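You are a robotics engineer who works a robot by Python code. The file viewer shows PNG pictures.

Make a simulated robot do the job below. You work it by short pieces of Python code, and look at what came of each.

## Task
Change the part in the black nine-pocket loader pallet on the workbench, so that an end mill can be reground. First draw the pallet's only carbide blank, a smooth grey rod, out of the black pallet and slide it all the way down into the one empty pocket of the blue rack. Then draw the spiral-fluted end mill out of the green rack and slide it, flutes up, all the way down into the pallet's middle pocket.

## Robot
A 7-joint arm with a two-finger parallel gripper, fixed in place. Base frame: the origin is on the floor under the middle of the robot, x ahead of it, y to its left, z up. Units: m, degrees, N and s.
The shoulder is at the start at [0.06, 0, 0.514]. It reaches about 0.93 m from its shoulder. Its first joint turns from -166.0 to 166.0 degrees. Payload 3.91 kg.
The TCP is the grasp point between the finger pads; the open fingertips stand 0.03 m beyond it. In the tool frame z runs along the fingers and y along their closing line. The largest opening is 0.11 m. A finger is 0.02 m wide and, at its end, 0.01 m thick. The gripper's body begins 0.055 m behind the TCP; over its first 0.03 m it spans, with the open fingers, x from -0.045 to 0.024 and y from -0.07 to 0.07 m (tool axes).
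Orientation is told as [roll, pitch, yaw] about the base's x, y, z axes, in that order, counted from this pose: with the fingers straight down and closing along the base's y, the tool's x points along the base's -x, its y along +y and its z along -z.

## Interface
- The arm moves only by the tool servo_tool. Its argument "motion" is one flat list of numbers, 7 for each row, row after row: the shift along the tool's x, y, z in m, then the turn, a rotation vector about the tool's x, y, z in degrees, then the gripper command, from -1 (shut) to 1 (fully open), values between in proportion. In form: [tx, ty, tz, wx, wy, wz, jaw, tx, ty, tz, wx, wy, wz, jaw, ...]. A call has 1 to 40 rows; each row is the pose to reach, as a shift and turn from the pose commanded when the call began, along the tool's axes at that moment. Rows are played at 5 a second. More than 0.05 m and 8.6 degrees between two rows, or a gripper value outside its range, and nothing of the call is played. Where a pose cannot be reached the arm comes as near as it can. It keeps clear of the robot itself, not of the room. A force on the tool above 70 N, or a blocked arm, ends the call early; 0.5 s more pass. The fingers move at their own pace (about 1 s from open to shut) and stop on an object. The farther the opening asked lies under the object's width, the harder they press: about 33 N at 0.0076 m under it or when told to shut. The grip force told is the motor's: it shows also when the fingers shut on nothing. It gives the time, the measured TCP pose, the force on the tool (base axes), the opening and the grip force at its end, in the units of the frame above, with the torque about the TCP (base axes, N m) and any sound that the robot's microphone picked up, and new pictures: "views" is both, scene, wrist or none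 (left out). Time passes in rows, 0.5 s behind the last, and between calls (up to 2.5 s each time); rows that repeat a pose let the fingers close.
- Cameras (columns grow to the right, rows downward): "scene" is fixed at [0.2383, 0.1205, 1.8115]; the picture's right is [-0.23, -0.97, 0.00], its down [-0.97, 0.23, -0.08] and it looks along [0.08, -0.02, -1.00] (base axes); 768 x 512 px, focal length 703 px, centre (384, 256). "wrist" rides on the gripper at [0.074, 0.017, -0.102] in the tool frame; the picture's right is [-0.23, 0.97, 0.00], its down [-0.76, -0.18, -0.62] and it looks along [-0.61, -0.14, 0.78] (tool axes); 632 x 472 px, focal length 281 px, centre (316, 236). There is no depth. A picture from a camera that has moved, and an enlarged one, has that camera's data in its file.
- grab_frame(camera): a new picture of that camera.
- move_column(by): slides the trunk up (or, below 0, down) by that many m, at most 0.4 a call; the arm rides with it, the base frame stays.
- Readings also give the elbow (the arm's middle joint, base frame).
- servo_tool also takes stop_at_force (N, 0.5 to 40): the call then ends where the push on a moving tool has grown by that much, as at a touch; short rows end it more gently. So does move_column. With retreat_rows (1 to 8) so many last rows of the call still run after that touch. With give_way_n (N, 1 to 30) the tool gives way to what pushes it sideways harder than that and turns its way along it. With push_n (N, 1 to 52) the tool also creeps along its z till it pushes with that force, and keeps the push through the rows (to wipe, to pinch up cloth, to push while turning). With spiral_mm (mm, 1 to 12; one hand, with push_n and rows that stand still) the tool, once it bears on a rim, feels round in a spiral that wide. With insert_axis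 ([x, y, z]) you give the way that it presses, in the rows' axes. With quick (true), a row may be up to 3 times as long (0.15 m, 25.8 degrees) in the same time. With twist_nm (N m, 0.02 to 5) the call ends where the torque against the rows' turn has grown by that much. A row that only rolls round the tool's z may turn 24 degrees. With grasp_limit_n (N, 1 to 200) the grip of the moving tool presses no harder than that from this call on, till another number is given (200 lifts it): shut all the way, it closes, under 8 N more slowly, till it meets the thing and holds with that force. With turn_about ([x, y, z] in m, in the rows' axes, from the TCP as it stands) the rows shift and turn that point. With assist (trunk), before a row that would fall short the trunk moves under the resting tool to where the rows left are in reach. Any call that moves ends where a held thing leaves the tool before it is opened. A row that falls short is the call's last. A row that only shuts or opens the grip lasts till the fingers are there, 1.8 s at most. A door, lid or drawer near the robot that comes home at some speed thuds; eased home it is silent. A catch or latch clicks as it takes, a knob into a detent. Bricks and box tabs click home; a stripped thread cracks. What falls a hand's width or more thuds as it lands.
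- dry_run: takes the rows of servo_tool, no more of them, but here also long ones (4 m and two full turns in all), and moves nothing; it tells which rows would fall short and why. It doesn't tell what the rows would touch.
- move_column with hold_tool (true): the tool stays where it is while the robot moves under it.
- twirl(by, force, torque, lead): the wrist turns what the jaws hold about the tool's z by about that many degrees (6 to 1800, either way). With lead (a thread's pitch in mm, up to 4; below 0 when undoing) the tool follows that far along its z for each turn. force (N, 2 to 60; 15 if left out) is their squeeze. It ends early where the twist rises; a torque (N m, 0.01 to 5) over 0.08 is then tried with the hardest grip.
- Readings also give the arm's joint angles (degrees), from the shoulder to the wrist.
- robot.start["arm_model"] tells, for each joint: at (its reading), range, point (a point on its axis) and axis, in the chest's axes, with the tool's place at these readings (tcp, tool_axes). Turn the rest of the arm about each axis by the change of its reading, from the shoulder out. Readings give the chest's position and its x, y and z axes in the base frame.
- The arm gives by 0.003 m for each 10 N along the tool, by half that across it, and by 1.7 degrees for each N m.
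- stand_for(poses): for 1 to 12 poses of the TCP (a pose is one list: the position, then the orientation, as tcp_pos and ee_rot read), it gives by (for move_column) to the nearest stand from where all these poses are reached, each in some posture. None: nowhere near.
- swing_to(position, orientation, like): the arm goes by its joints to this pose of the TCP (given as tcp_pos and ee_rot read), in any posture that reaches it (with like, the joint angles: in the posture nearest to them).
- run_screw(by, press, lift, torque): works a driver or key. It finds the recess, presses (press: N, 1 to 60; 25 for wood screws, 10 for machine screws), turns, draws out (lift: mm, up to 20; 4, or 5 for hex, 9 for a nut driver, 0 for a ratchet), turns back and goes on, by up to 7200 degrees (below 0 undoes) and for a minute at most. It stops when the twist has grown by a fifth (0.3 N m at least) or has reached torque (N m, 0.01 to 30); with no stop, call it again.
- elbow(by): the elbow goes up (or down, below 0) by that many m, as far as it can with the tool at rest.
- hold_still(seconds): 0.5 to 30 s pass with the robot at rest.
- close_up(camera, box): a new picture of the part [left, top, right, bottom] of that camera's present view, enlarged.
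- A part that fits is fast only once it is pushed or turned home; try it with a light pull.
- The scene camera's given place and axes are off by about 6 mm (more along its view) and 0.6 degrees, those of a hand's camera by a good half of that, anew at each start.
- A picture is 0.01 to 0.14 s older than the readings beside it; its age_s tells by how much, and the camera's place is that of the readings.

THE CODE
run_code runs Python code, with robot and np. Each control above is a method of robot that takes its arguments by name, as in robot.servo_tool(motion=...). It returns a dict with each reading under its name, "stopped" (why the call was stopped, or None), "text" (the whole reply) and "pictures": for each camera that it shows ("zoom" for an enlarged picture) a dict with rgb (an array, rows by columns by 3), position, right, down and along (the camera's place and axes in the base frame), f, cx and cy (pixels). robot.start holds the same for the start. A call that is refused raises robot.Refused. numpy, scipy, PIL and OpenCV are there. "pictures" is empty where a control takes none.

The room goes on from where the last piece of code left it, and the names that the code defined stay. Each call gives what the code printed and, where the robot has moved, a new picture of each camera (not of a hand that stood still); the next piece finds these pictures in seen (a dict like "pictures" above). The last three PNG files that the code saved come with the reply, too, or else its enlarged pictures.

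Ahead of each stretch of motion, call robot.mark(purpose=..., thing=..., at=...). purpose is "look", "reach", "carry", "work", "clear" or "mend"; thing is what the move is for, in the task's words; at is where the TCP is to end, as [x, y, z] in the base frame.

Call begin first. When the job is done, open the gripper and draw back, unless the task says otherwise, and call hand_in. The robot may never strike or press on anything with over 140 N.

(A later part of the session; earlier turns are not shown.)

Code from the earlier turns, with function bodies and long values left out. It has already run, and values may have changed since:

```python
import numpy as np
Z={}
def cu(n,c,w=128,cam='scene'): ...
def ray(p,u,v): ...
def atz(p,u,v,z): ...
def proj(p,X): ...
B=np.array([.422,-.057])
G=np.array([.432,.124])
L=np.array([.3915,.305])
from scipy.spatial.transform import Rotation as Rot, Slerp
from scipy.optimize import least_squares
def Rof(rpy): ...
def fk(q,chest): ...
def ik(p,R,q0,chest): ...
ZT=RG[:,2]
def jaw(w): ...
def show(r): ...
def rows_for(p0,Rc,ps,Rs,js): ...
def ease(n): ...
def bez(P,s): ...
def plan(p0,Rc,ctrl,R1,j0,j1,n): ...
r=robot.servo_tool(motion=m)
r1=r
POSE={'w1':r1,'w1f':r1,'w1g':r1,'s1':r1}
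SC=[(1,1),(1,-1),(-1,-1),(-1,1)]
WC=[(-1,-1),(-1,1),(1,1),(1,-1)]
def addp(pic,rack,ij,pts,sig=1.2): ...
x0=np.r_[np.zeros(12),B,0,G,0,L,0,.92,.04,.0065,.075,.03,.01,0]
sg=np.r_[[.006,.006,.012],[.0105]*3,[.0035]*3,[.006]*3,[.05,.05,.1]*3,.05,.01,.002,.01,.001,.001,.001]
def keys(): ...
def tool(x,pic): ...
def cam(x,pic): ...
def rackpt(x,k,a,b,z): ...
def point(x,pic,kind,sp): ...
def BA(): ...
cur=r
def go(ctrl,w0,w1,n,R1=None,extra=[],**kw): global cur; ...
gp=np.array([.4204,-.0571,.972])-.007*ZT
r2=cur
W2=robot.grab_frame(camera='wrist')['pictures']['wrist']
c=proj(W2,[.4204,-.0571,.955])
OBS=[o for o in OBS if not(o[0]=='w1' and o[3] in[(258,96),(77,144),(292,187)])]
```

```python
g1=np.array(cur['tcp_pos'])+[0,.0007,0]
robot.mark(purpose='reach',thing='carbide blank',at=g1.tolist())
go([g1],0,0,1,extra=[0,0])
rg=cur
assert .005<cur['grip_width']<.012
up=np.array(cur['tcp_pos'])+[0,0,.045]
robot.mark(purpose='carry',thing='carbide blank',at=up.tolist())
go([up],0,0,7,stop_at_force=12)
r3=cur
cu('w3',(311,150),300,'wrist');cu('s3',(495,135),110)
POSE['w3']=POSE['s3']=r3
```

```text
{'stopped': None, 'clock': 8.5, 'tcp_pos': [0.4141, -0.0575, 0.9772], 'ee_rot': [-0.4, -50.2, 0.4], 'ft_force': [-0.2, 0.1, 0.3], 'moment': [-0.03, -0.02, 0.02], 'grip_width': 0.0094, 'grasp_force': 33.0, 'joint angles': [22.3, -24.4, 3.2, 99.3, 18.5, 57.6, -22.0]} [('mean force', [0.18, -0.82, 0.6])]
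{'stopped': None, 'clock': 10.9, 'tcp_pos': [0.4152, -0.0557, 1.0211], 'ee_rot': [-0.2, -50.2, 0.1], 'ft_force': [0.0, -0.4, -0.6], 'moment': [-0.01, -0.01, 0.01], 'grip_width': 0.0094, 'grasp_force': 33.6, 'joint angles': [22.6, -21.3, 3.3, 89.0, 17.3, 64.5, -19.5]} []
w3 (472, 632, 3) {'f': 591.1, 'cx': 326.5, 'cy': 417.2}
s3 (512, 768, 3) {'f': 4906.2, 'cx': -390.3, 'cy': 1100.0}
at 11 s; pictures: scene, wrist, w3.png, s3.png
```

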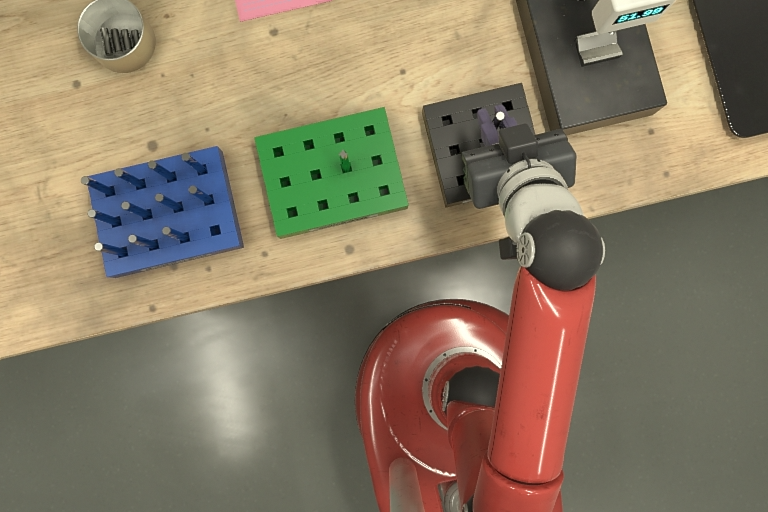

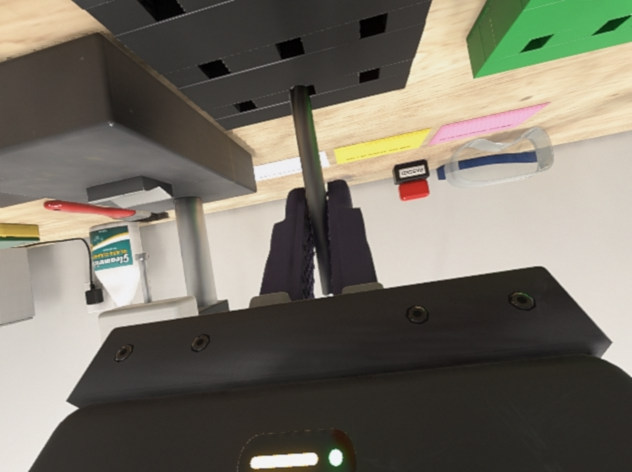

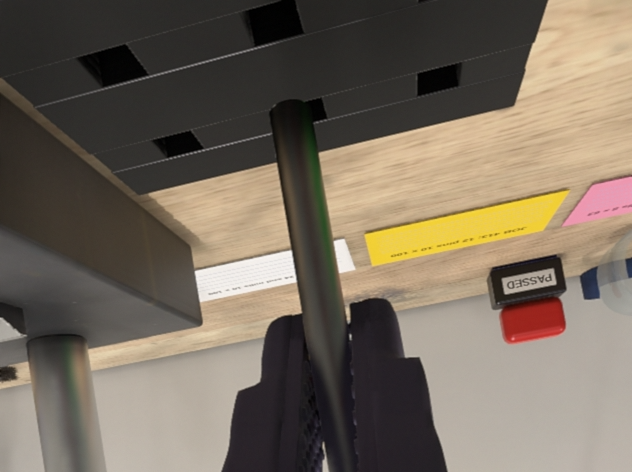

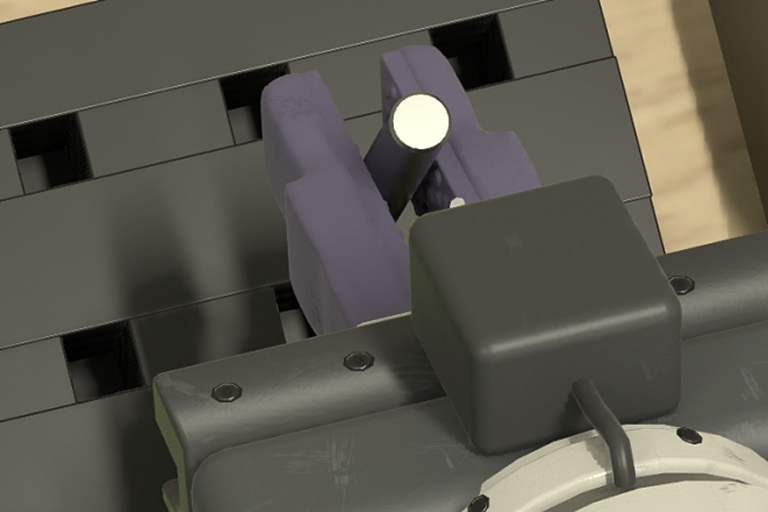

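```python
addp('w3',0,(0,-1),[None,(125,43),(148,75),(102,87)])
addp('w3',0,(0,0),[None,None,(304,34),(255,46)])
addp('w3',0,(1,1),[(417,73),(461,62),(458,86),(417,96)])
addp('w3',0,(1,-1),[(152,140),(190,130),(204,149),(167,158)])
X=BA()
t=np.array(cur['tcp_pos'])
top=atz(cam(X,'s3'),421,121.5,1.004+.044);print('top',top-t)
bot=atz(cam(X,'w3'),290,106,.904+.044);print('bot',bot-t)
for dx in (0,.003,.006,.009):
    print(dx,[proj(cam(X,'w3'),t+[dx+a,b,.948-t[2]]) for a,b in[(0,-.005),(-.005,0),(0,.005)]])
tgt=np.array([X[18]-.0064,X[19],1.021])
ctrl=[(.36,-.0,1.05),(.35,.25,1.045),tgt]
m=plan(t,Rof(cur['ee_rot']),ctrl,Rof(cur['ee_rot']),-1,-1,15)
print(robot.dry_run(motion=m)['text'])
```

```text
rms 0.8375802735136304
('b2', 'pocket', (0, (0, -1), (1, -1)), (633, 190), 1.2) [-2.0091  0.9037]
('b2', 'pocket', (0, (1, 0), (1, -1)), (331, 10), 1.2) [-2.5622  0.4911]
('b2', 'pocket', (0, (1, 1), (1, -1)), (89, 66), 1.2) [-2.0201  1.1161]
('w1g', 'pocket', (1, (1, 0), (-1, -1)), (364, 171), 2) [ 2.3254 -0.7573]
('w1g', 'pocket', (1, (1, 0), (1, 1)), (395, 185), 2) [-2.1397  1.0408]
('w2', 'pocket', (0, (-1, -1), (1, -1)), (33, 129), 1.2) [2.0806 0.6831]
scene [-0.0004 -0.002  -0.0028 -0.0006 -0.0012  0.0015] wrist [ 0.0025 -0.0024  0.0017 -0.0001  0.0028 -0.0082]
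rack 0 [ 0.4204 -0.057   0.0027] [0.0008 0.0002 0.0045]
rack 1 [0.43   0.1217 0.0022] [0.0012 0.001  0.0047]
rack 2 [0.3899 0.3004 0.0018] [0.0019 0.002  0.005 ]
zt,pit,hw,h,fz,fx,fy [0.9297 0.0397 0.0063 0.0743 0.0299 0.0095 0.0008] [0.0008 0.0002 0.     0.0005 0.001  0.0002 0.0002]
top [ 0.0063 -0.0014  0.0269]
bot [ 0.0081 -0.0008 -0.0731]
0 [array([264.1146,  91.0336]), array([280.9675,  72.0731]), array([307.9649,  79.8369])]
0.003 [array([267.3805,  98.4289]), array([283.9869,  80.2322]), array([310.2827,  87.5601])]
0.006 [array([270.5047, 105.5034]), array([286.8698,  88.0222]), array([312.4989,  94.9449])]
0.009 [array([273.4963, 112.2776]), array([289.6251,  95.4676]), array([314.6201, 102.013 ])]
every row is in reach
at 11 s; pictures: scene, wrist
```

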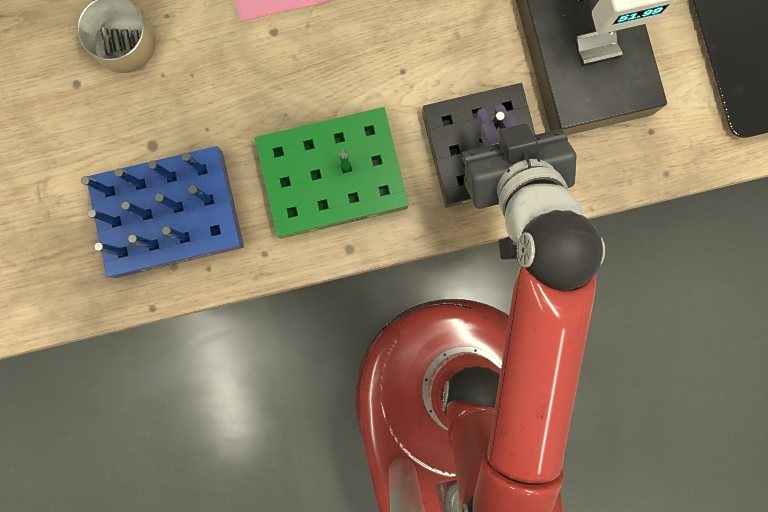

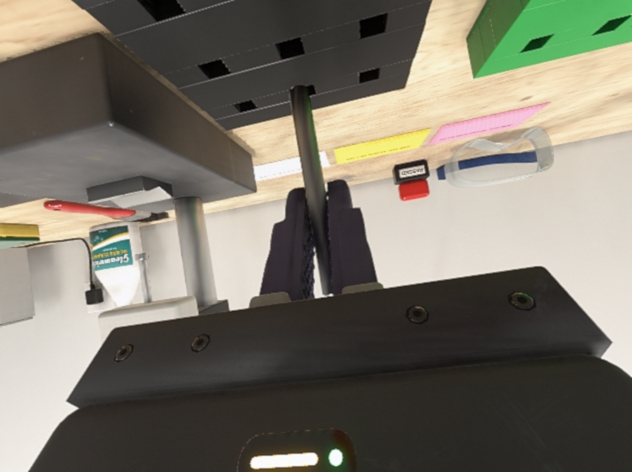

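```python
tgt=np.array([X[18]-.0075,X[19]+.0005,1.012])
robot.mark(purpose='carry',thing='carbide blank',at=tgt.tolist())
go([(.36,0,1.045),(.35,.27,1.04),tgt],0,0,15)
r4=cur
cu('w4',(311,135),270,'wrist');cu('w4b',(302,95),110,'wrist');cu('s4',(195,215),130)
POSE['w4']=POSE['w4b']=POSE['s4']=r4
```

```text
{'stopped': None, 'clock': 14.3, 'tcp_pos': [0.3811, 0.3007, 1.0114], 'ee_rot': [-0.2, -50.2, 0.1], 'ft_force': [-0.2, 0.6, -1.0], 'moment': [-0.02, 0.0, -0.02], 'grip_width': 0.0094, 'grasp_force': 33.0, 'joint angles': [34.9, -17.5, 70.2, 73.9, -14.4, 72.0, 40.0]} []
w4 (472, 632, 3) {'f': 656.7, 'cx': 327.7, 'cy': 472.4}
w4b (472, 632, 3) {'f': 1611.1, 'cx': 396.4, 'cy': 1045.6}
s4 (512, 768, 3) {'f': 4155.2, 'cx': 1500.6, 'cy': 498.2}
at 14 s; pictures: scene, wrist, w4.png, w4b.png, s4.png
```

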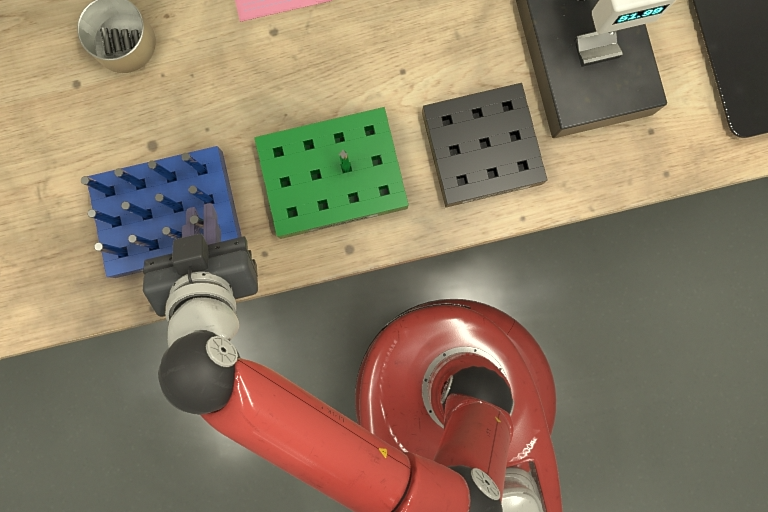

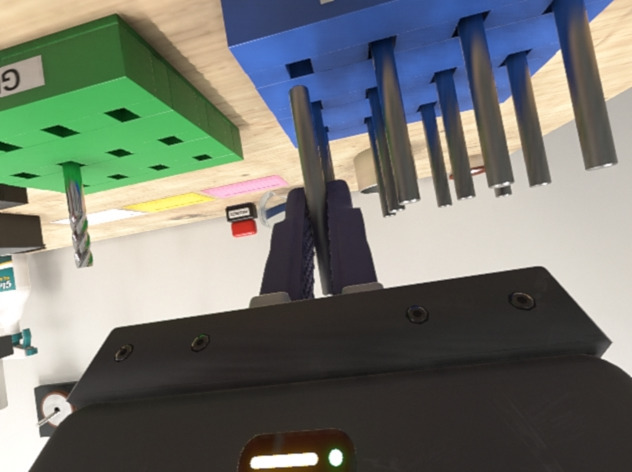

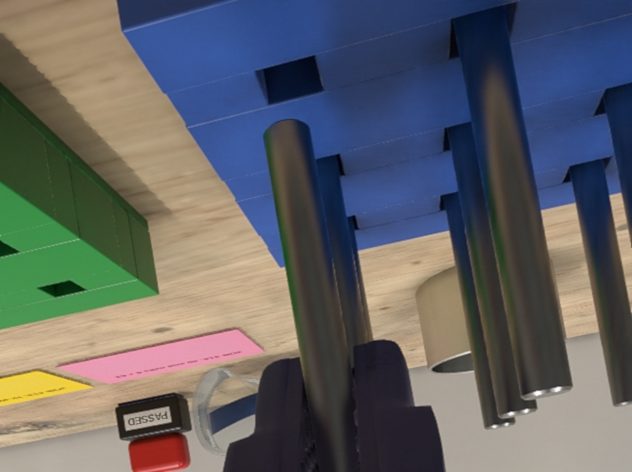

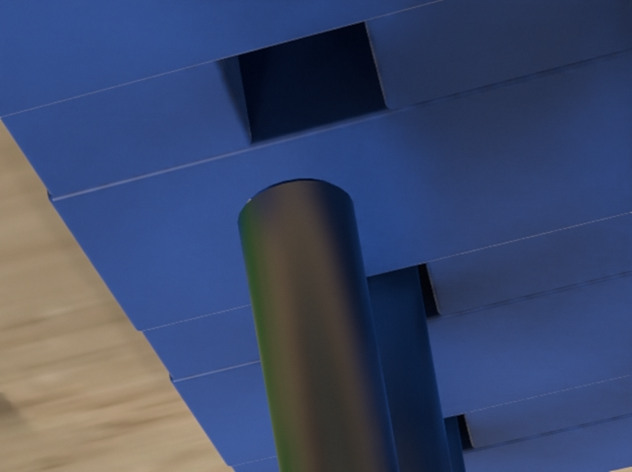

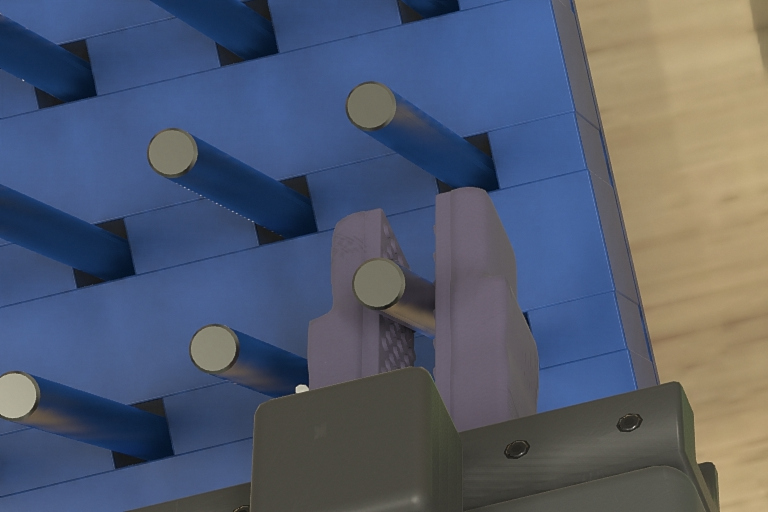

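```python
cu('w4g',(120,185),240,'wrist');cu('w4r',(311,140),170,'wrist');cu('w4t',(510,150),240,'wrist')
POSE['w4g']=POSE['w4r']=POSE['w4t']=r4
```

```text
w4g (472, 632, 3) {'f': 738.8, 'cx': 832.1, 'cy': 370.3}
w4r (472, 632, 3) {'f': 1042.8, 'cx': 334.6, 'cy': 592.8}
w4t (472, 632, 3) {'f': 738.8, 'cx': -194.9, 'cy': 462.5}
at 14 s; pictures: w4g.png, w4r.png, w4t.png
```

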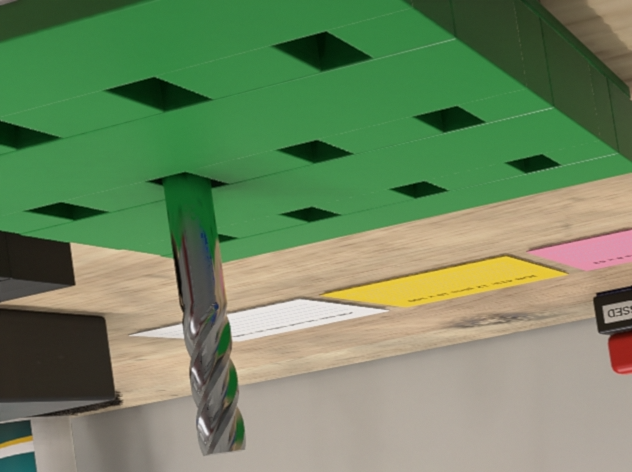

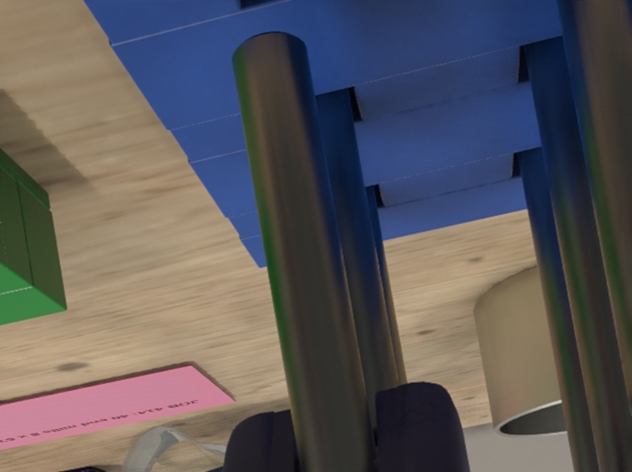

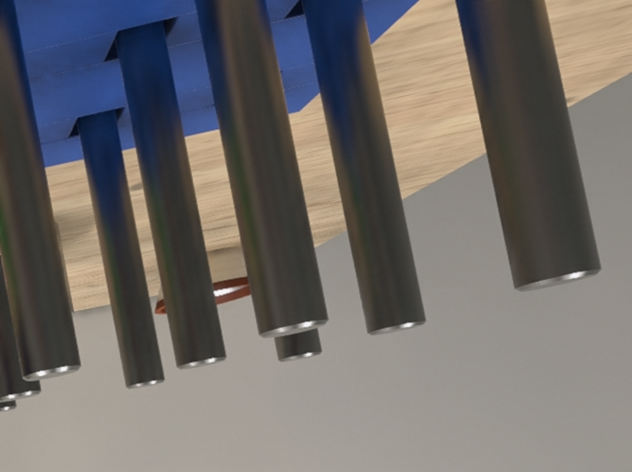

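```python
addp('w4b',2,(0,0),[(218,60),(364,21),(388,109),(251,144)],1.5)
addp('w4b',2,(1,0),[None,(425,263),(439,315)],2)
addp('w4b',2,(2,0),[None,(464,413),(473,447)],2)
addp('w4',2,(0,1),[(452,18),(519,1),None,(450,58)])
addp('w4',2,(1,1),[(445,128),None,None,(443,152)])
addp('w4g',1,(-1,2),[(273,45),(326,31),(373,58),(320,71)])
addp('w4g',1,(-1,1),[(105,90),(154,77),(212,99),(164,111)])
addp('w4g',1,(0,2),[(414,117),(457,105),(486,122),(444,132)])
addp('w4g',1,(0,1),[(277,150),(317,140),(353,154),(314,163)])
addp('w4g',1,(0,0),[(147,181),None,(229,184)])
addp('w4g',1,(0,-1),[(25,211),(62,202),(108,212),(73,220)])
addp('w4g',1,(1,2),[(505,163),(541,154),(561,165),(527,173)])
OBS+=[('w4g','top',(1,(0,0)),(223,451),2),('w4t','top',(2,(0,1)),(52,372),1.5),('w4t','top',(2,(0,2)),(294,329),1.5),('w4t','top',(2,(0,3)),(558,280),1.5),
 ('w4t','top',(2,(1,3)),(397,328),1.5),('w4t','top',(2,(1,2)),(202,363),1.5),
 ('s4','top',(2,(1,0)),(371,105),1.5),('s4','top',(2,(1,1)),(173,153),1.5),('s4','top',(2,(0,1)),(214,349),1.5),
 ('s4','fing',(-1,1),(383,208),2),('s4','fing',(-1,-1),(436,194),2),('s3','fing',(-1,1),(317,70),2),('s3','fing',(-1,-1),(381,53),2)]
X=BA()
from scipy.ndimage import map_coordinates,gaussian_filter
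def edge(pic,p,n,Lr=5):
    im=gaussian_filter(Z[pic]['rgb'].astype(float),(1.2,1.2,0));n=np.array(n,float);n/=np.linalg.norm(n)
    s=np.arange(-Lr,Lr,.1);P=np.array(p)+s[:,None]*n
    v=np.stack([map_coordinates(im[...,c],[P[:,1],P[:,0]],order=3) for c in range(3)],1)
    return P[np.argmax(np.linalg.norm(np.gradient(v,axis=0),axis=1))]
sil=[('w4b',edge('w4b',p,(1,-.17))) for p in[(240,235),(248,290),(258,350),(268,410),(277,465),(356,215),(361,240),(365,265)]]
sil+=[('w4r',edge('w4r',p,(1,-.17))) for p in[(272,290),(278,330),(288,390)]]
print(sil)
rim=[('w4b',edge('w4b',p,n,4)) for p,n in[((293,179),(.17,1)),((262,190),(.6,1)),((325,182),(-.3,1))]];print(rim)
def fitrod(sil,rim,tops,t,b0,Lr=None):
    Lr=Lr or .1
    def f(y):
        b=y[:3];a=np.array([y[3],y[4],1]);a/=np.linalg.norm(a);out=[]
        for pic,uv in sil:
            o,d=ray(cam(X,pic),*uv);n=np.cross(d,a);n/=np.linalg.norm(n);out.append((abs((o-b)@n)-.005)/.00005)
        for pic,uv in rim:
            o,d=ray(cam(X,pic),*uv);q=o+d*((b-o)@a)/(d@a);out.append((np.linalg.norm(q-b)-.0045)/.0002)
        for pic,uv in tops: out+=list((proj(cam(X,pic),b+Lr*a)-uv)/1.5)
        return np.array(out+[(b[2]-b0[2])/.002])
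    s=least_squares(f,np.r_[b0,0,0],x_scale=[.001]*3+[.01]*2)
    print('bottom',s.x[:3],'rel',s.x[:3]-t,'lean deg',np.degrees(s.x[3:]),'sd',np.sqrt(np.diag(np.linalg.inv(s.jac.T@s.jac))),'res',s.fun.round(1));return s.x
t=np.array(cur['tcp_pos'])
y=fitrod(sil,rim,[('s4',(379,284))],t,t+[.0064,0,-.073])
```

```text
rms 0.9087786877932545
('b2', 'pocket', (0, (0, 1), (1, -1)), (149, 304), 1.2) [-2.1787  1.359 ]
('b2', 'pocket', (0, (0, -1), (1, -1)), (633, 190), 1.2) [-2.0037  1.2146]
('b2', 'pocket', (0, (1, 0), (1, -1)), (331, 10), 1.2) [-2.676   0.6315]
('b2', 'pocket', (0, (1, 1), (1, -1)), (89, 66), 1.2) [-2.2655  1.2327]
('b2', 'pocket', (0, (-1, -1), (1, 1)), (614, 448), 1.2) [2.0471 0.4601]
('w1g', 'pocket', (1, (1, 0), (-1, -1)), (364, 171), 2) [ 2.4693 -0.7022]
('w1g', 'pocket', (1, (1, 0), (1, 1)), (395, 185), 2) [-2.0725  1.0454]
('s1', 'fing', (-1, -1), (503, 184), 2) [0.0995 2.1564]
('w2', 'pocket', (0, (-1, -1), (1, -1)), (33, 129), 1.2) [2.3682 0.461 ]
('w2', 'pocket', (0, (0, -1), (1, -1)), (133, 188), 1.2) [2.1998 0.2699]
('w4g', 'pocket', (1, (-1, 2), (-1, -1)), (273, 45), 1.2) [-2.6029  0.541 ]
('w4g', 'pocket', (1, (-1, 1), (-1, -1)), (105, 90), 1.2) [-2.2404  0.1349]
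('w4g', 'pocket', (1, (0, 2), (-1, -1)), (414, 117), 1.2) [-2.1181 -0.6611]
('w4g', 'pocket', (1, (0, 1), (-1, -1)), (277, 150), 1.2) [-2.3533 -0.3877]
('w4g', 'pocket', (1, (0, -1), (-1, -1)), (25, 211), 1.2) [-2.3238 -0.2464]
('w4g', 'pocket', (1, (0, -1), (1, 1)), (108, 212), 1.2) [ 2.5099 -0.1269]
('s4', 'fing', (-1, -1), (436, 194), 2) [ 2.9139 -0.3967]
('s3', 'fing', (-1, 1), (317, 70), 2) [-3.5126 -0.7372]
('s3', 'fing', (-1, -1), (381, 53), 2) [-2.539   0.1254]
scene [-0.0017  0.      0.0054 -0.001  -0.001   0.0024] wrist [ 0.0033 -0.0023  0.0009 -0.0004  0.0027 -0.008 ]
rack 0 [ 0.4209 -0.0569  0.0034] [0.0008 0.0002 0.0015]
rack 1 [0.4304 0.1236 0.003 ] [0.0008 0.0002 0.0013]
rack 2 [0.3897 0.304  0.0024] [0.0008 0.0003 0.0016]
zt,pit,hw,h,fz,fx,fy [0.9288 0.0401 0.0063 0.075  0.03   0.0097 0.001 ] [0.0007 0.     0.     0.0002 0.001  0.0002 0.0001]
[('w4b', array([239.5071, 235.0838])), ('w4b', array([248.9859, 289.8324])), ('w4b', array([259.183 , 349.7989])), ('w4b', array([269.183 , 409.7989])), ('w4b', array([278.5774, 464.7318])), ('w4b', array([354.6198, 215.2346])), ('w4b', array([358.9297, 240.352 ])), ('w4b', array([363.1269, 265.3184])), ('w4r', array([270.7184, 290.2179])), ('w4r', array([277.5071, 330.0838])), ('w4r', array([287.6057, 390.067 ]))]
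[('w4b', array([292.933 , 178.6057])), ('w4b', array([261.6399, 189.3998])), ('w4b', array([325.3448, 180.8506]))]
bottom [0.3889 0.3013 0.9397] rel [ 0.0078  0.0006 -0.0717] lean deg [-0.6542  0.1628] sd [0.0005 0.0001 0.0003 0.0056 0.0011] res [ 0.4 -0.  -0.1  0.1 -0.1  0.2  0.1 -0.1  0.  -0.1 -0.   0.   0.  -0.2
 -0.4  0.   0.6]
at 14 s; pictures: none, as the robot has not moved
```

```python
Rc=Rof(cur['ee_rot']);bt=Rc.T@(y[:3]-t)
def foot(): return np.array(cur['tcp_pos'])+Rof(cur['ee_rot'])@bt
P=np.array([X[18]+.0001,X[19],X[21]])
end=t+(P+[0,0,-.025]-foot())
robot.mark(purpose='carry',thing='carbide blank',at=end.tolist())
go([t+(P+[0,0,.003]-foot())],0,0,3)
print(foot()-P)
cu('w5b',(302,95),110,'wrist');POSE['w5b']=cur
```

```text
{'stopped': None, 'clock': 15.4, 'tcp_pos': [0.3816, 0.302, 1.0046], 'ee_rot': [-0.2, -50.2, 0.1], 'ft_force': [-0.2, 0.4, -1.6], 'moment': [0.0, -0.05, 0.03], 'grip_width': 0.0094, 'grasp_force': 33.2, 'joint angles': [34.5, -17.9, 69.9, 75.5, -14.2, 70.8, 40.5]} []
[-0.0004 -0.0014  0.0041]
w5b (472, 632, 3) {'f': 1611.1, 'cx': 396.4, 'cy': 1045.6}
at 15 s; pictures: scene, wrist, w5b.png
```

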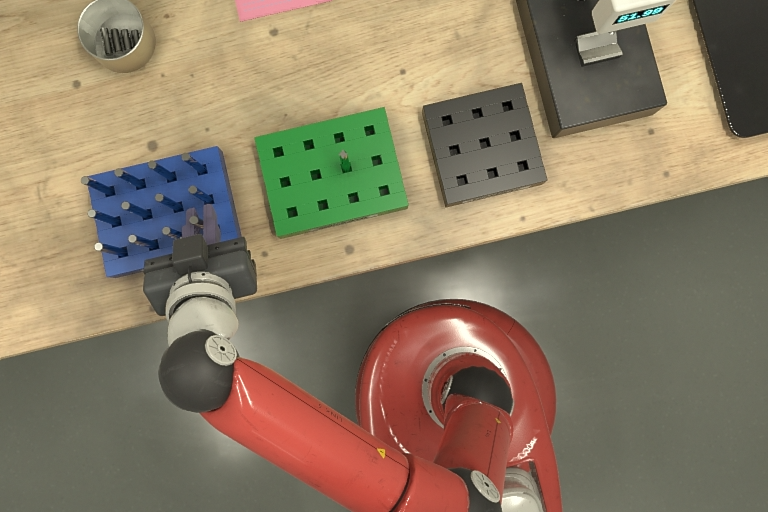

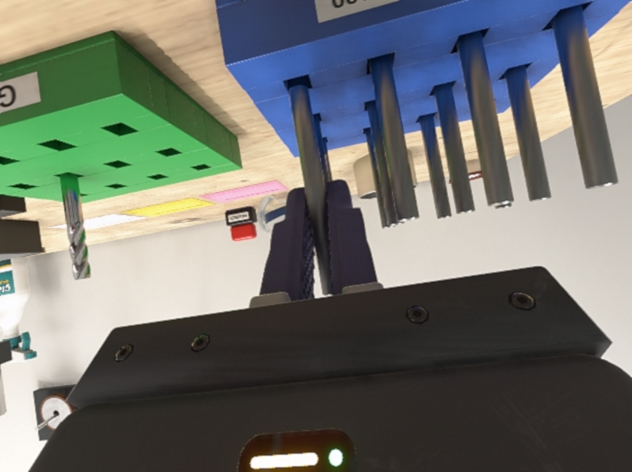

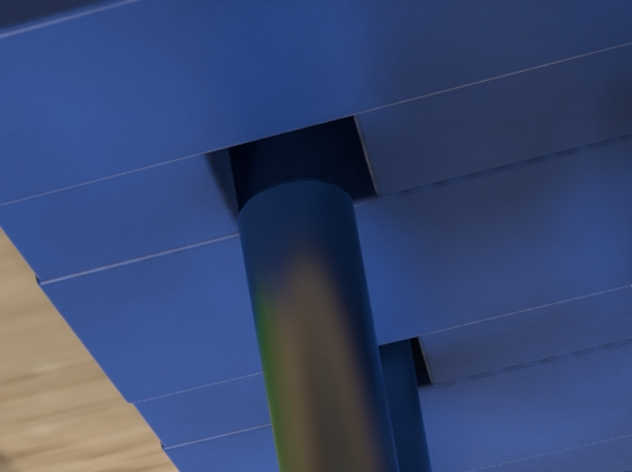

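```python
addp('w5b',2,(0,0),[(204,153),(354,114),(378,195)],1.5)
addp('w5b',2,(1,0),[None,(417,336),(432,385)],2)
import io,contextlib
def BAq():
    b=io.StringIO()
    with contextlib.redirect_stdout(b): x=BA()
    print('\n'.join(l for l in b.getvalue().split('\n') if not l.startswith('(')));return x
X=BAq()
sil5=[('w5b',edge('w5b',p,(1,-.17))) for p in[(243,255),(248,290),(258,350),(268,410),(277,465),(356,220),(361,250),(367,290),(373,325)]]
rim5=[('w5b',edge('w5b',p,n,4)) for p,n in[((293,180),(.17,1)),((262,191),(.6,1)),((325,183),(-.3,1))]]
print(sil5,rim5)
c=cam(X,'w5b');
for q in [(204,153),(354,114),(378,195)]:print(atz(c,*q,X[21])-foot())
print(X[-12:])
```

```text
rms 0.8995973056780612
scene [-0.0013 -0.0002  0.0038 -0.001  -0.0011  0.0021] wrist [ 0.0031 -0.0024  0.0011 -0.0005  0.003  -0.0076]
rack 0 [ 0.4209 -0.0569  0.0031] [0.0008 0.0002 0.0015]
rack 1 [0.4304 0.1232 0.0027] [0.0008 0.0003 0.0013]
rack 2 [0.3899 0.3033 0.0024] [0.0008 0.0005 0.0016]
zt,pit,hw,h,fz,fx,fy [0.929  0.04   0.0063 0.0748 0.03   0.0097 0.001 ] [0.0007 0.0001 0.     0.0002 0.001  0.0002 0.0001]

[('w5b', array([242.7042, 255.0503])), ('w5b', array([248.5915, 289.8994])), ('w5b', array([258.8873, 349.8492])), ('w5b', array([269.2816, 409.7821])), ('w5b', array([278.2816, 464.7821])), ('w5b', array([355.4085, 220.1006])), ('w5b', array([360.6057, 250.067 ])), ('w5b', array([367.3943, 289.933 ])), ('w5b', array([373.2958, 324.9497]))] [('w5b', array([293.2346, 181.3802])), ('w5b', array([262.0514, 191.0857])), ('w5b', array([325.3161, 181.9464]))]
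[-0.0056 -0.0058 -0.0038]
[-0.0057  0.0069 -0.0038]
[ 0.0066  0.007  -0.0038]
[ 0.0001 -0.0007  0.0002 -0.001  -0.     -0.0013 -0.0001  0.0003 -0.001
  0.0008  0.0005  0.    ]
at 15 s; pictures: none, as the robot has not moved
```

```python
def steps(ds,w,**kw):
    global cur
    p0=np.array(cur['tcp_pos']);Rc=Rof(cur['ee_rot'])
    ws=w if isinstance(w,list) else [w]*len(ds)
    cur=robot.servo_tool(motion=rows_for(p0,Rc,[p0+np.array(d) for d in ds],[Rc]*len(ds),[jaw(x) for x in ws]),**kw)
    print(cur['text']);return cur
steps([(.0004,.0006,-z) for z in(.002,.005,.009,.0135,.018,.022,.025,.027,.0285,.0295,.0305,.0315,.0325,.0335)],0,stop_at_force=5)
print(foot()-P)
cu('w6',(340,200),300,'wrist');cu('s6',(195,215),130)
```

```text
clock: 18.5
tcp_pos: [0.3827, 0.3032, 0.9763]
ee_rot: [-0.2, -50.3, 0.2]
ft_force: [0.9, -0.1, 2.2]
moment: [-0.04, -0.06, -0.03]
grip_width: 0.0094
grasp_force: 33.6
joint angles: [28.0, -18.0, 65.9, 82.3, -16.7, 66.5, 44.0]
elbow: [-0.0131, 0.0786, 0.9839]
joints allow a turn about the tool's z of: [0.0, -230.0]
trunk travel left (down, up): [-0.18, 0.01]
chest position: [0.0002, 0.0011, 0.6246]
chest axes: [[1.0, 0.0, 0.0], [0.0, 1.0, -0.0024], [0.0, 0.0024, 1.0]]
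stopped in row 13: the force on the tool changed by as much as was asked; the commanded pose now lies on the row's line, as far along as the tool got
[ 0.0008 -0.0002 -0.0242]
w6 (472, 632, 3) {'f': 591.1, 'cx': 265.4, 'cy': 311.8}
s6 (512, 768, 3) {'f': 4155.2, 'cx': 1500.6, 'cy': 498.2}
at 19 s; pictures: scene, wrist, w6.png, s6.png
```

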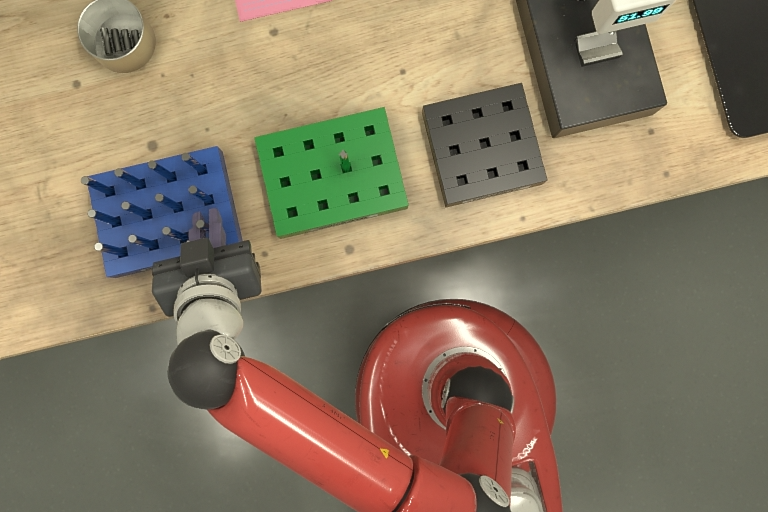

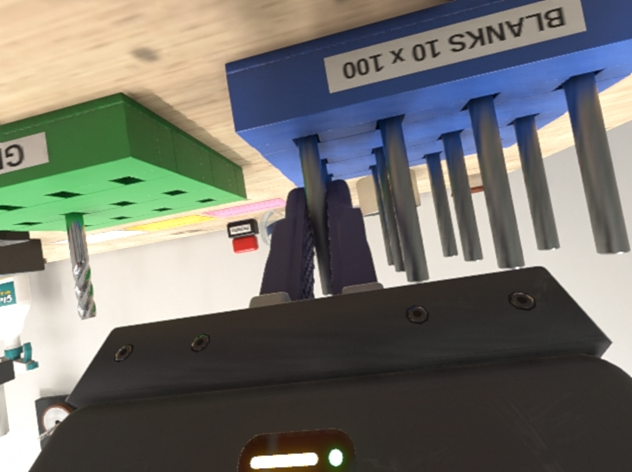

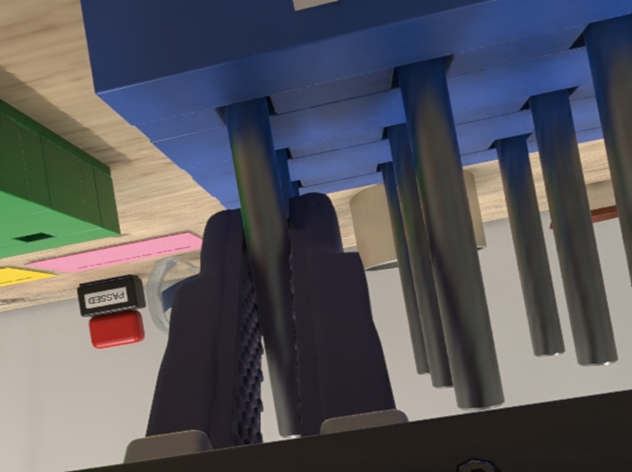

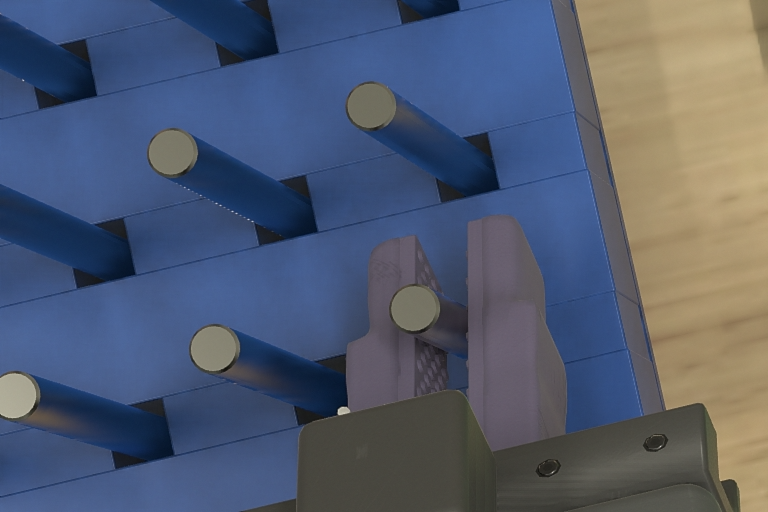

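```python
p0=np.array(cur['tcp_pos']);Rc=Rof(cur['ee_rot'])
back=p0-.058*ZT
robot.mark(purpose='clear',thing='carbide blank',at=back.tolist())
steps([(0,0,0),(0,0,0)]+[-.058*ZT*s for s in ease(5)],.022)
print(atz(cam(X,'s4'),415,309,1.004))
assert cur['stopped'] is None and cur['grip_width']>.018
p0=np.array(cur['tcp_pos']);Rc=Rof(cur['ee_rot'])
gp=np.array([X[15],X[16],.956])-.013*ZT
ctrl=[(.325,.16,1.02),gp-.10*ZT,gp-.07*ZT,gp-.04*ZT,gp]
for s in ease(15):print(bez([p0]+ctrl,s))
m=plan(p0,Rc,[np.array(c) for c in ctrl],Rc,jaw(.022),jaw(.034),15)
print(robot.dry_run(motion=m)['text'])
cu('s7',(170,215),190)
```

```text
clock: 20.6
tcp_pos: [0.3379, 0.303, 1.0142]
ee_rot: [-0.2, -49.9, 0.2]
ft_force: [-0.7, -0.9, 0.4]
moment: [-0.01, 0.03, 0.01]
grip_width: 0.0224
grasp_force: 0.1
joint angles: [21.3, -18.3, 62.7, 76.2, -17.7, 75.4, 44.5]
elbow: [-0.0214, 0.0677, 0.9863]
joints allow a turn about the tool's z of: [0.0, -230.0]
trunk travel left (down, up): [-0.18, 0.01]
chest position: [-0.0004, 0.0018, 0.6255]
chest axes: [[1.0, 0.0, 0.0003], [0.0, 1.0, -0.0025], [-0.0003, 0.0025, 1.0]]
[0.3883 0.3033 1.004 ]
[0.3371 0.2941 1.0146]
[0.3355 0.2707 1.0156]
[0.3343 0.2394 1.0172]
[0.335  0.2067 1.0188]
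[0.3382 0.1777 1.0195]
[0.3442 0.1552 1.0185]
[0.3526 0.1398 1.0153]
[0.3627 0.1307 1.0097]
[0.3737 0.126  1.0023]
[0.3848 0.1241 0.9938]
[0.3956 0.1234 0.9851]
[0.4053 0.1232 0.9771]
[0.4132 0.1232 0.9705]
[0.4185 0.1232 0.966 ]
[0.4205 0.1232 0.9644]
every row is in reach
s7 (512, 768, 3) {'f': 2843.0, 'cx': 1249.0, 'cy': 421.7}
at 21 s; pictures: scene, wrist, s7.png
```

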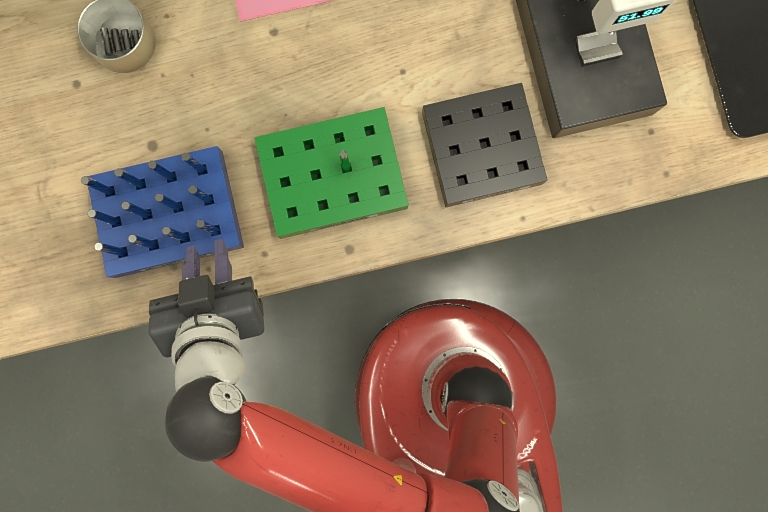

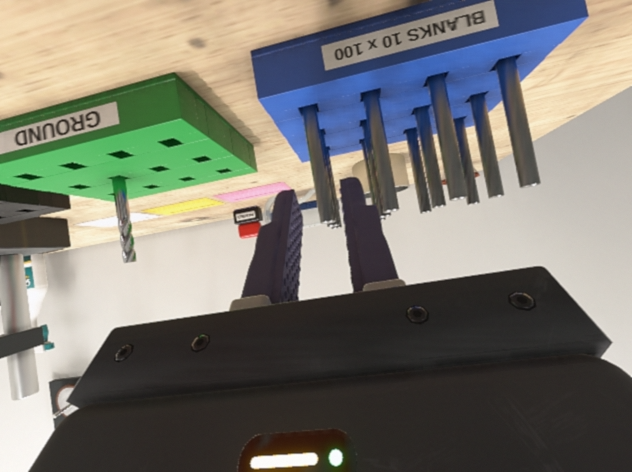

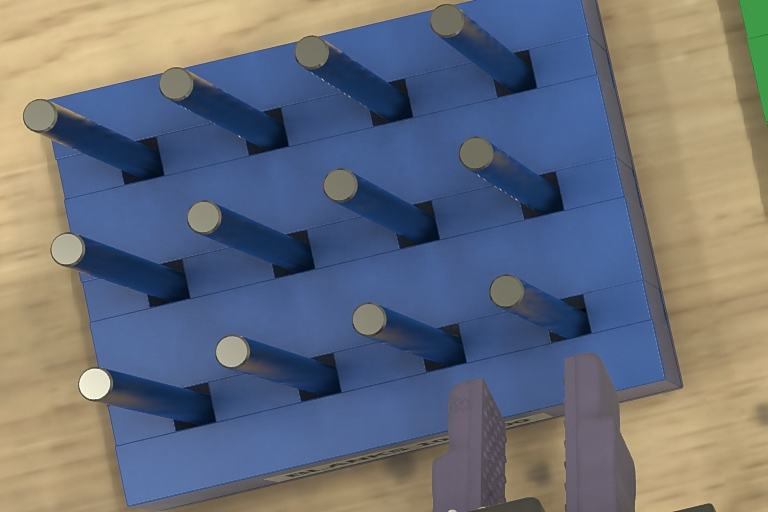

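```python
robot.mark(purpose='reach',thing='end mill',at=gp.tolist())
go(ctrl,.026,.03,15)
cu('w8',(311,200),280,'wrist');cu('s8',(345,168),110);POSE['w8']=POSE['s8']=cur
```

```text
{'stopped': None, 'clock': 24.1, 'tcp_pos': [0.4226, 0.1229, 0.9647], 'ee_rot': [-0.4, -49.8, 0.3], 'ft_force': [-0.5, -0.1, -0.4], 'moment': [-0.01, -0.02, 0.0], 'grip_width': 0.0294, 'grasp_force': 0.0, 'joint angles': [3.4, -22.3, 20.3, 98.6, -8.3, 54.9, 20.5]} []
w8 (472, 632, 3) {'f': 633.0, 'cx': 327.3, 'cy': 317.2}
s8 (512, 768, 3) {'f': 4906.2, 'cx': 656.0, 'cy': 869.8}
at 24 s; pictures: scene, wrist, w8.png, s8.png
```

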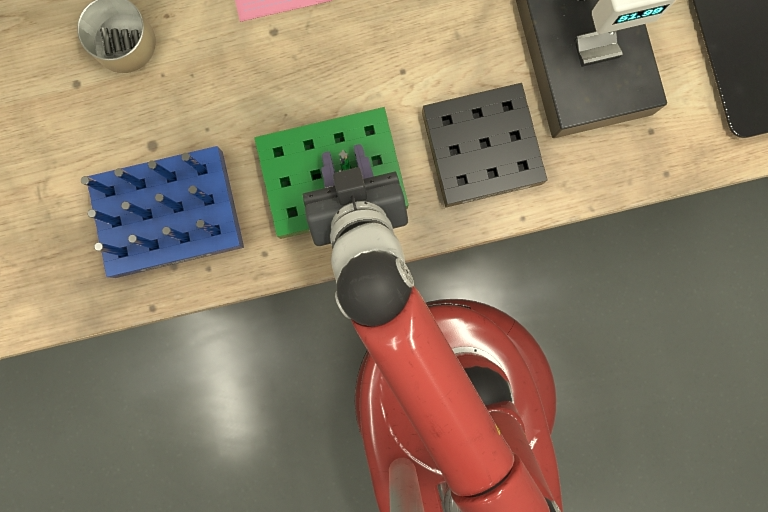

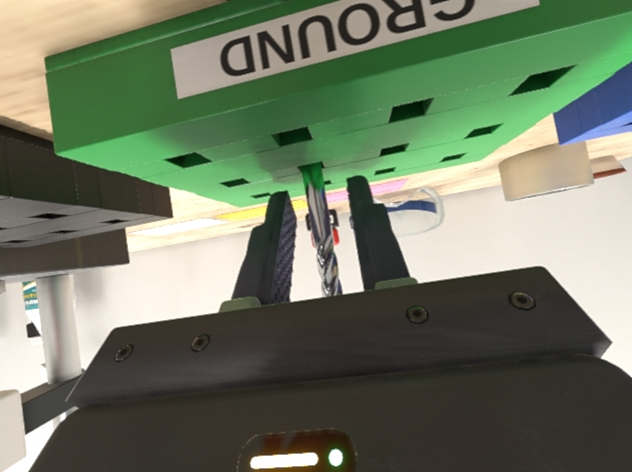

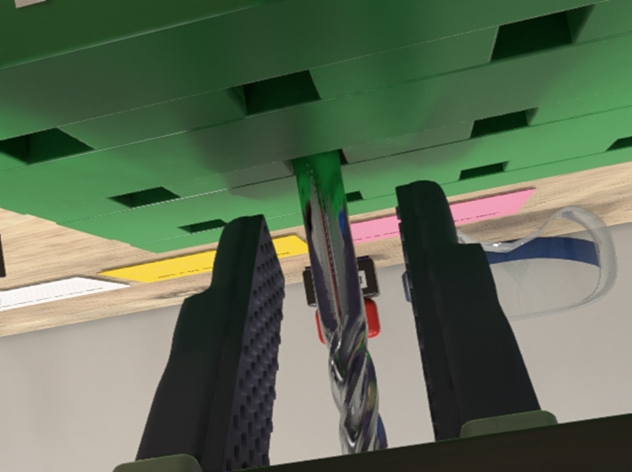

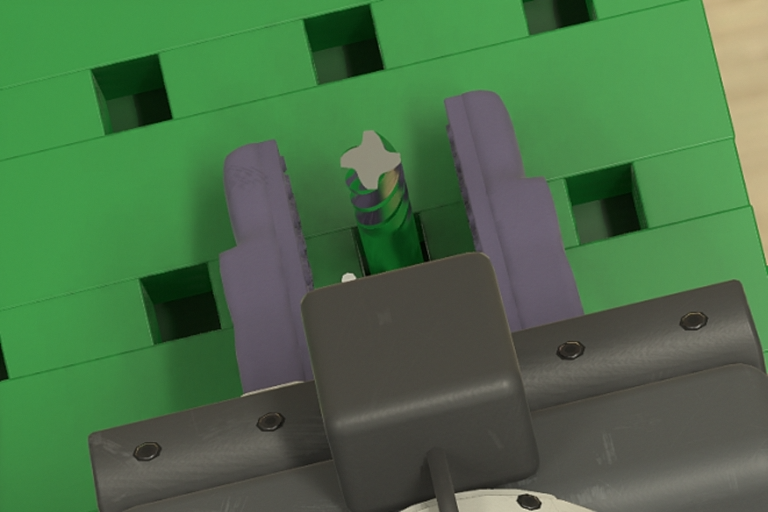

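```python
r8=cur
steps([(0,0,0)]*3,0);rg2=cur
assert .005<cur['grip_width']<.012
up=np.array(cur['tcp_pos'])+[0,0,.045]
robot.mark(purpose='carry',thing='end mill',at=up.tolist())
go([up-[.001,0,0]],0,0,7,stop_at_force=12)
cu('w9',(311,150),300,'wrist');cu('w9b',(305,140),130,'wrist');cu('s9',(345,160),110)
POSE['w9']=POSE['w9b']=POSE['s9']=cur
```

```text
clock: 25.0
tcp_pos: [0.4206, 0.1224, 0.9641]
ee_rot: [-0.5, -49.8, 0.4]
ft_force: [-0.2, -0.6, -0.7]
mean force: [-0.15, -0.15, 0.09]
moment: [0.0, 0.01, 0.0]
grip_width: 0.0093
grasp_force: 33.3
joint angles: [3.4, -22.3, 20.3, 98.4, -8.3, 55.1, 20.5]
elbow: [-0.0499, 0.0202, 0.9868]
joints allow a turn about the tool's z of: [70.0, -220.0]
trunk travel left (down, up): [-0.18, 0.01]
chest position: [0.0012, 0.001, 0.6248]
chest axes: [[1.0, 0.0, 0.0001], [0.0, 1.0, -0.0016], [-0.0001, 0.0016, 1.0]]
{'stopped': None, 'clock': 27.3, 'tcp_pos': [0.4202, 0.123, 1.0093], 'ee_rot': [-0.5, -49.8, 0.4], 'ft_force': [0.1, -1.3, -0.7], 'moment': [0.01, 0.05, 0.03], 'grip_width': 0.0093, 'grasp_force': 33.0, 'joint angles': [3.6, -19.8, 20.5, 88.8, -8.5, 62.3, 19.4]} []
w9 (472, 632, 3) {'f': 591.1, 'cx': 326.5, 'cy': 417.2}
w9b (472, 632, 3) {'f': 1364.0, 'cx': 369.5, 'cy': 702.7}
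s9 (512, 768, 3) {'f': 4906.2, 'cx': 656.0, 'cy': 925.6}
at 27 s; pictures: scene, wrist, w9.png, w9b.png, s9.png
```

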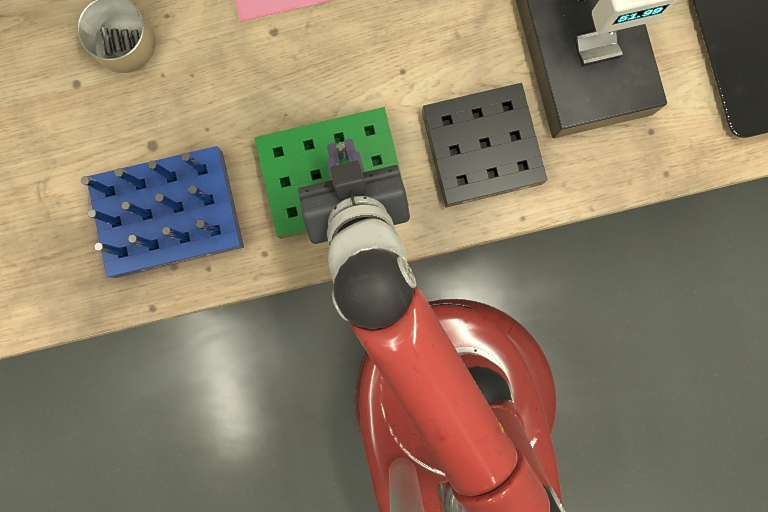

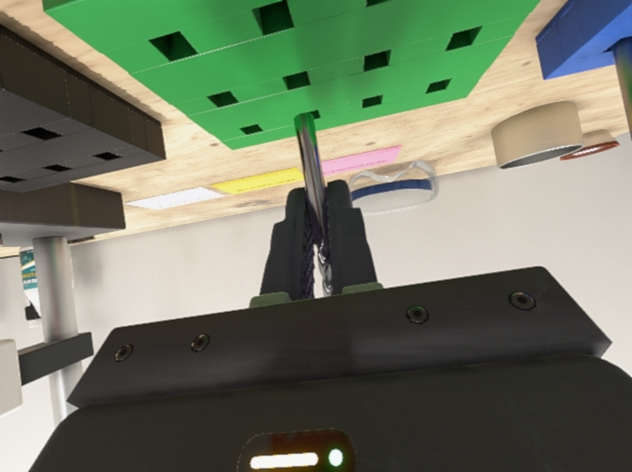

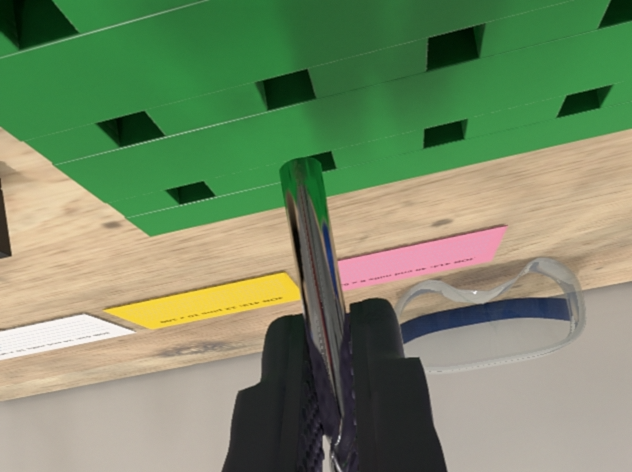

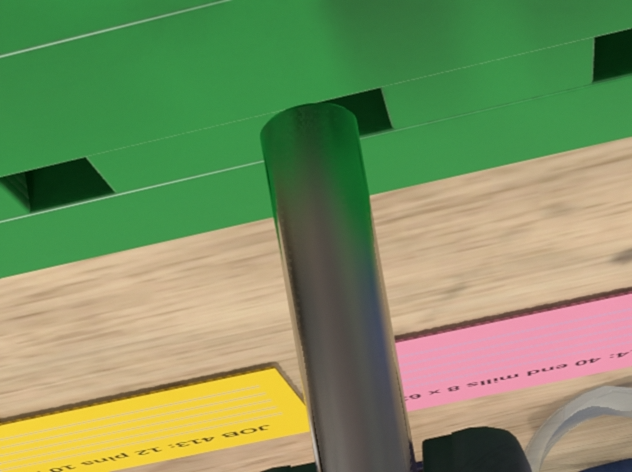

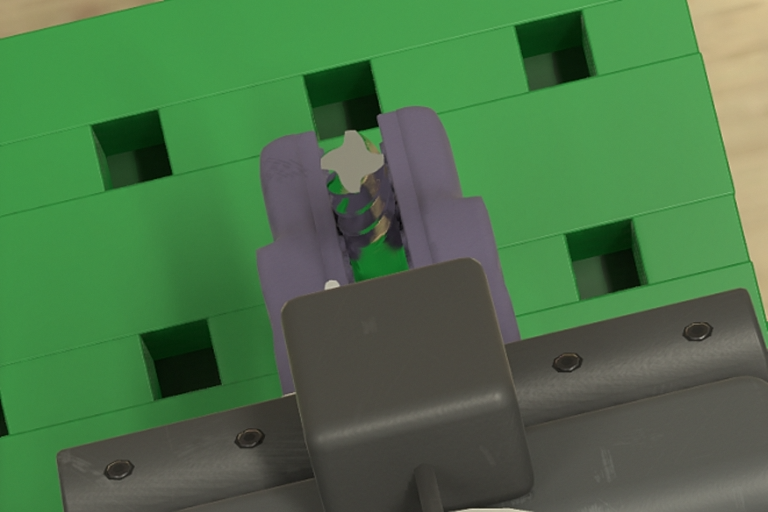

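```python
addp('w9',1,(0,0),[(256,82),(307,69),(316,99),(268,110)])
addp('w9',1,(0,-1),[(96,123),(144,111),(166,137),(120,148)])
addp('w9',1,(0,1),[(428,39),(486,24),(479,58),(426,71)])
addp('w9',1,(1,1),[(425,129),(468,119),(465,139),(423,148)])
addp('w9',1,(1,-1),[(164,190),(204,181),(216,196),(179,205)])
OBS+=[('s9','fing',(-1,1),(315,132),2),('s9','fing',(-1,-1),(378,115),2),('s8','fing',(-1,1),(276,140),2),('s8','fing',(-1,-1),(445,98),2)]
X=BAq()
sil=[('w9b',edge('w9b',p,(1,-.17),4)) for p in[(262,145),(266,170),(271,200),(359,140),(363,160),(367,185),(393,330),(400,370),(286,290),(298,350)]]
rim=[('w9b',edge('w9b',p,n,4)) for p,n in[((305,103),(.17,1)),((280,112),(.6,1)),((340,106),(-.3,1))]];print(sil,rim)
t=np.array(cur['tcp_pos'])
y=fitrod(sil,rim,[('s9',(352,161))],t,t+[.01,0,-.06])
```

```text
rms 0.8812804729008533
scene [-0.001  -0.0005  0.003  -0.0006 -0.0017 -0.0005] wrist [ 0.0029 -0.002   0.0014  0.0014  0.0031 -0.0059]
rack 0 [ 0.4212 -0.0571  0.0005] [0.0008 0.0002 0.002 ]
rack 1 [0.4312 0.1229 0.0001] [0.0008 0.0002 0.0019]
rack 2 [ 0.3911  0.303  -0.0001] [0.0009 0.0003 0.0021]
zt,pit,hw,h,fz,fx,fy [0.929  0.04   0.0063 0.0748 0.03   0.0097 0.0009] [0.0007 0.     0.     0.0002 0.001  0.0002 0.0001]

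[('w9b', array([260.9156, 145.1844])), ('w9b', array([265.2113, 170.1341])), ('w9b', array([270.3099, 200.1173])), ('w9b', array([359.0986, 139.9832])), ('w9b', array([362.5071, 160.0838])), ('w9b', array([367.0986, 184.9832])), ('w9b', array([392.2113, 330.1341])), ('w9b', array([399.0141, 370.1676])), ('w9b', array([289.8448, 289.3464])), ('w9b', array([301.8448, 349.3464]))] [('w9b', array([305.0838, 103.4929])), ('w9b', array([279.8457, 111.7428])), ('w9b', array([340.2873, 105.0422]))]
bottom [0.4333 0.1226 0.9467] rel [ 0.0131 -0.0004 -0.0626] lean deg [-1.6631  0.9766] sd [0.0005 0.0001 0.0002 0.0051 0.0016] res [ 2.5  2.8  3.3  1.6  1.   1.1 -2.1 -3.2 -4.1 -6.7 -0.4  0.   0.7 -3.4
 -0.1 -1.3]
at 27 s; pictures: none, as the robot has not moved
```

```python
y=fitrod(sil[:8],rim,[('s9',(352,161))],t,t+[.01,0,-.06])
print(atz(cam(X,'s9'),352,161,1.049)-t)
```

```text
bottom [0.4302 0.123  0.9481] rel [ 0.01   -0.     -0.0612] lean deg [-0.2284  0.3176] sd [0.0006 0.0001 0.0003 0.0056 0.0019] res [ 0.  -0.1 -0.1 -0.1 -0.3  0.3  0.1 -0.2 -0.2 -0.2  0.6  0.1 -0.  -0.6]
[0.0094 0.0006 0.0397]
at 27 s; pictures: none, as the robot has not moved
```

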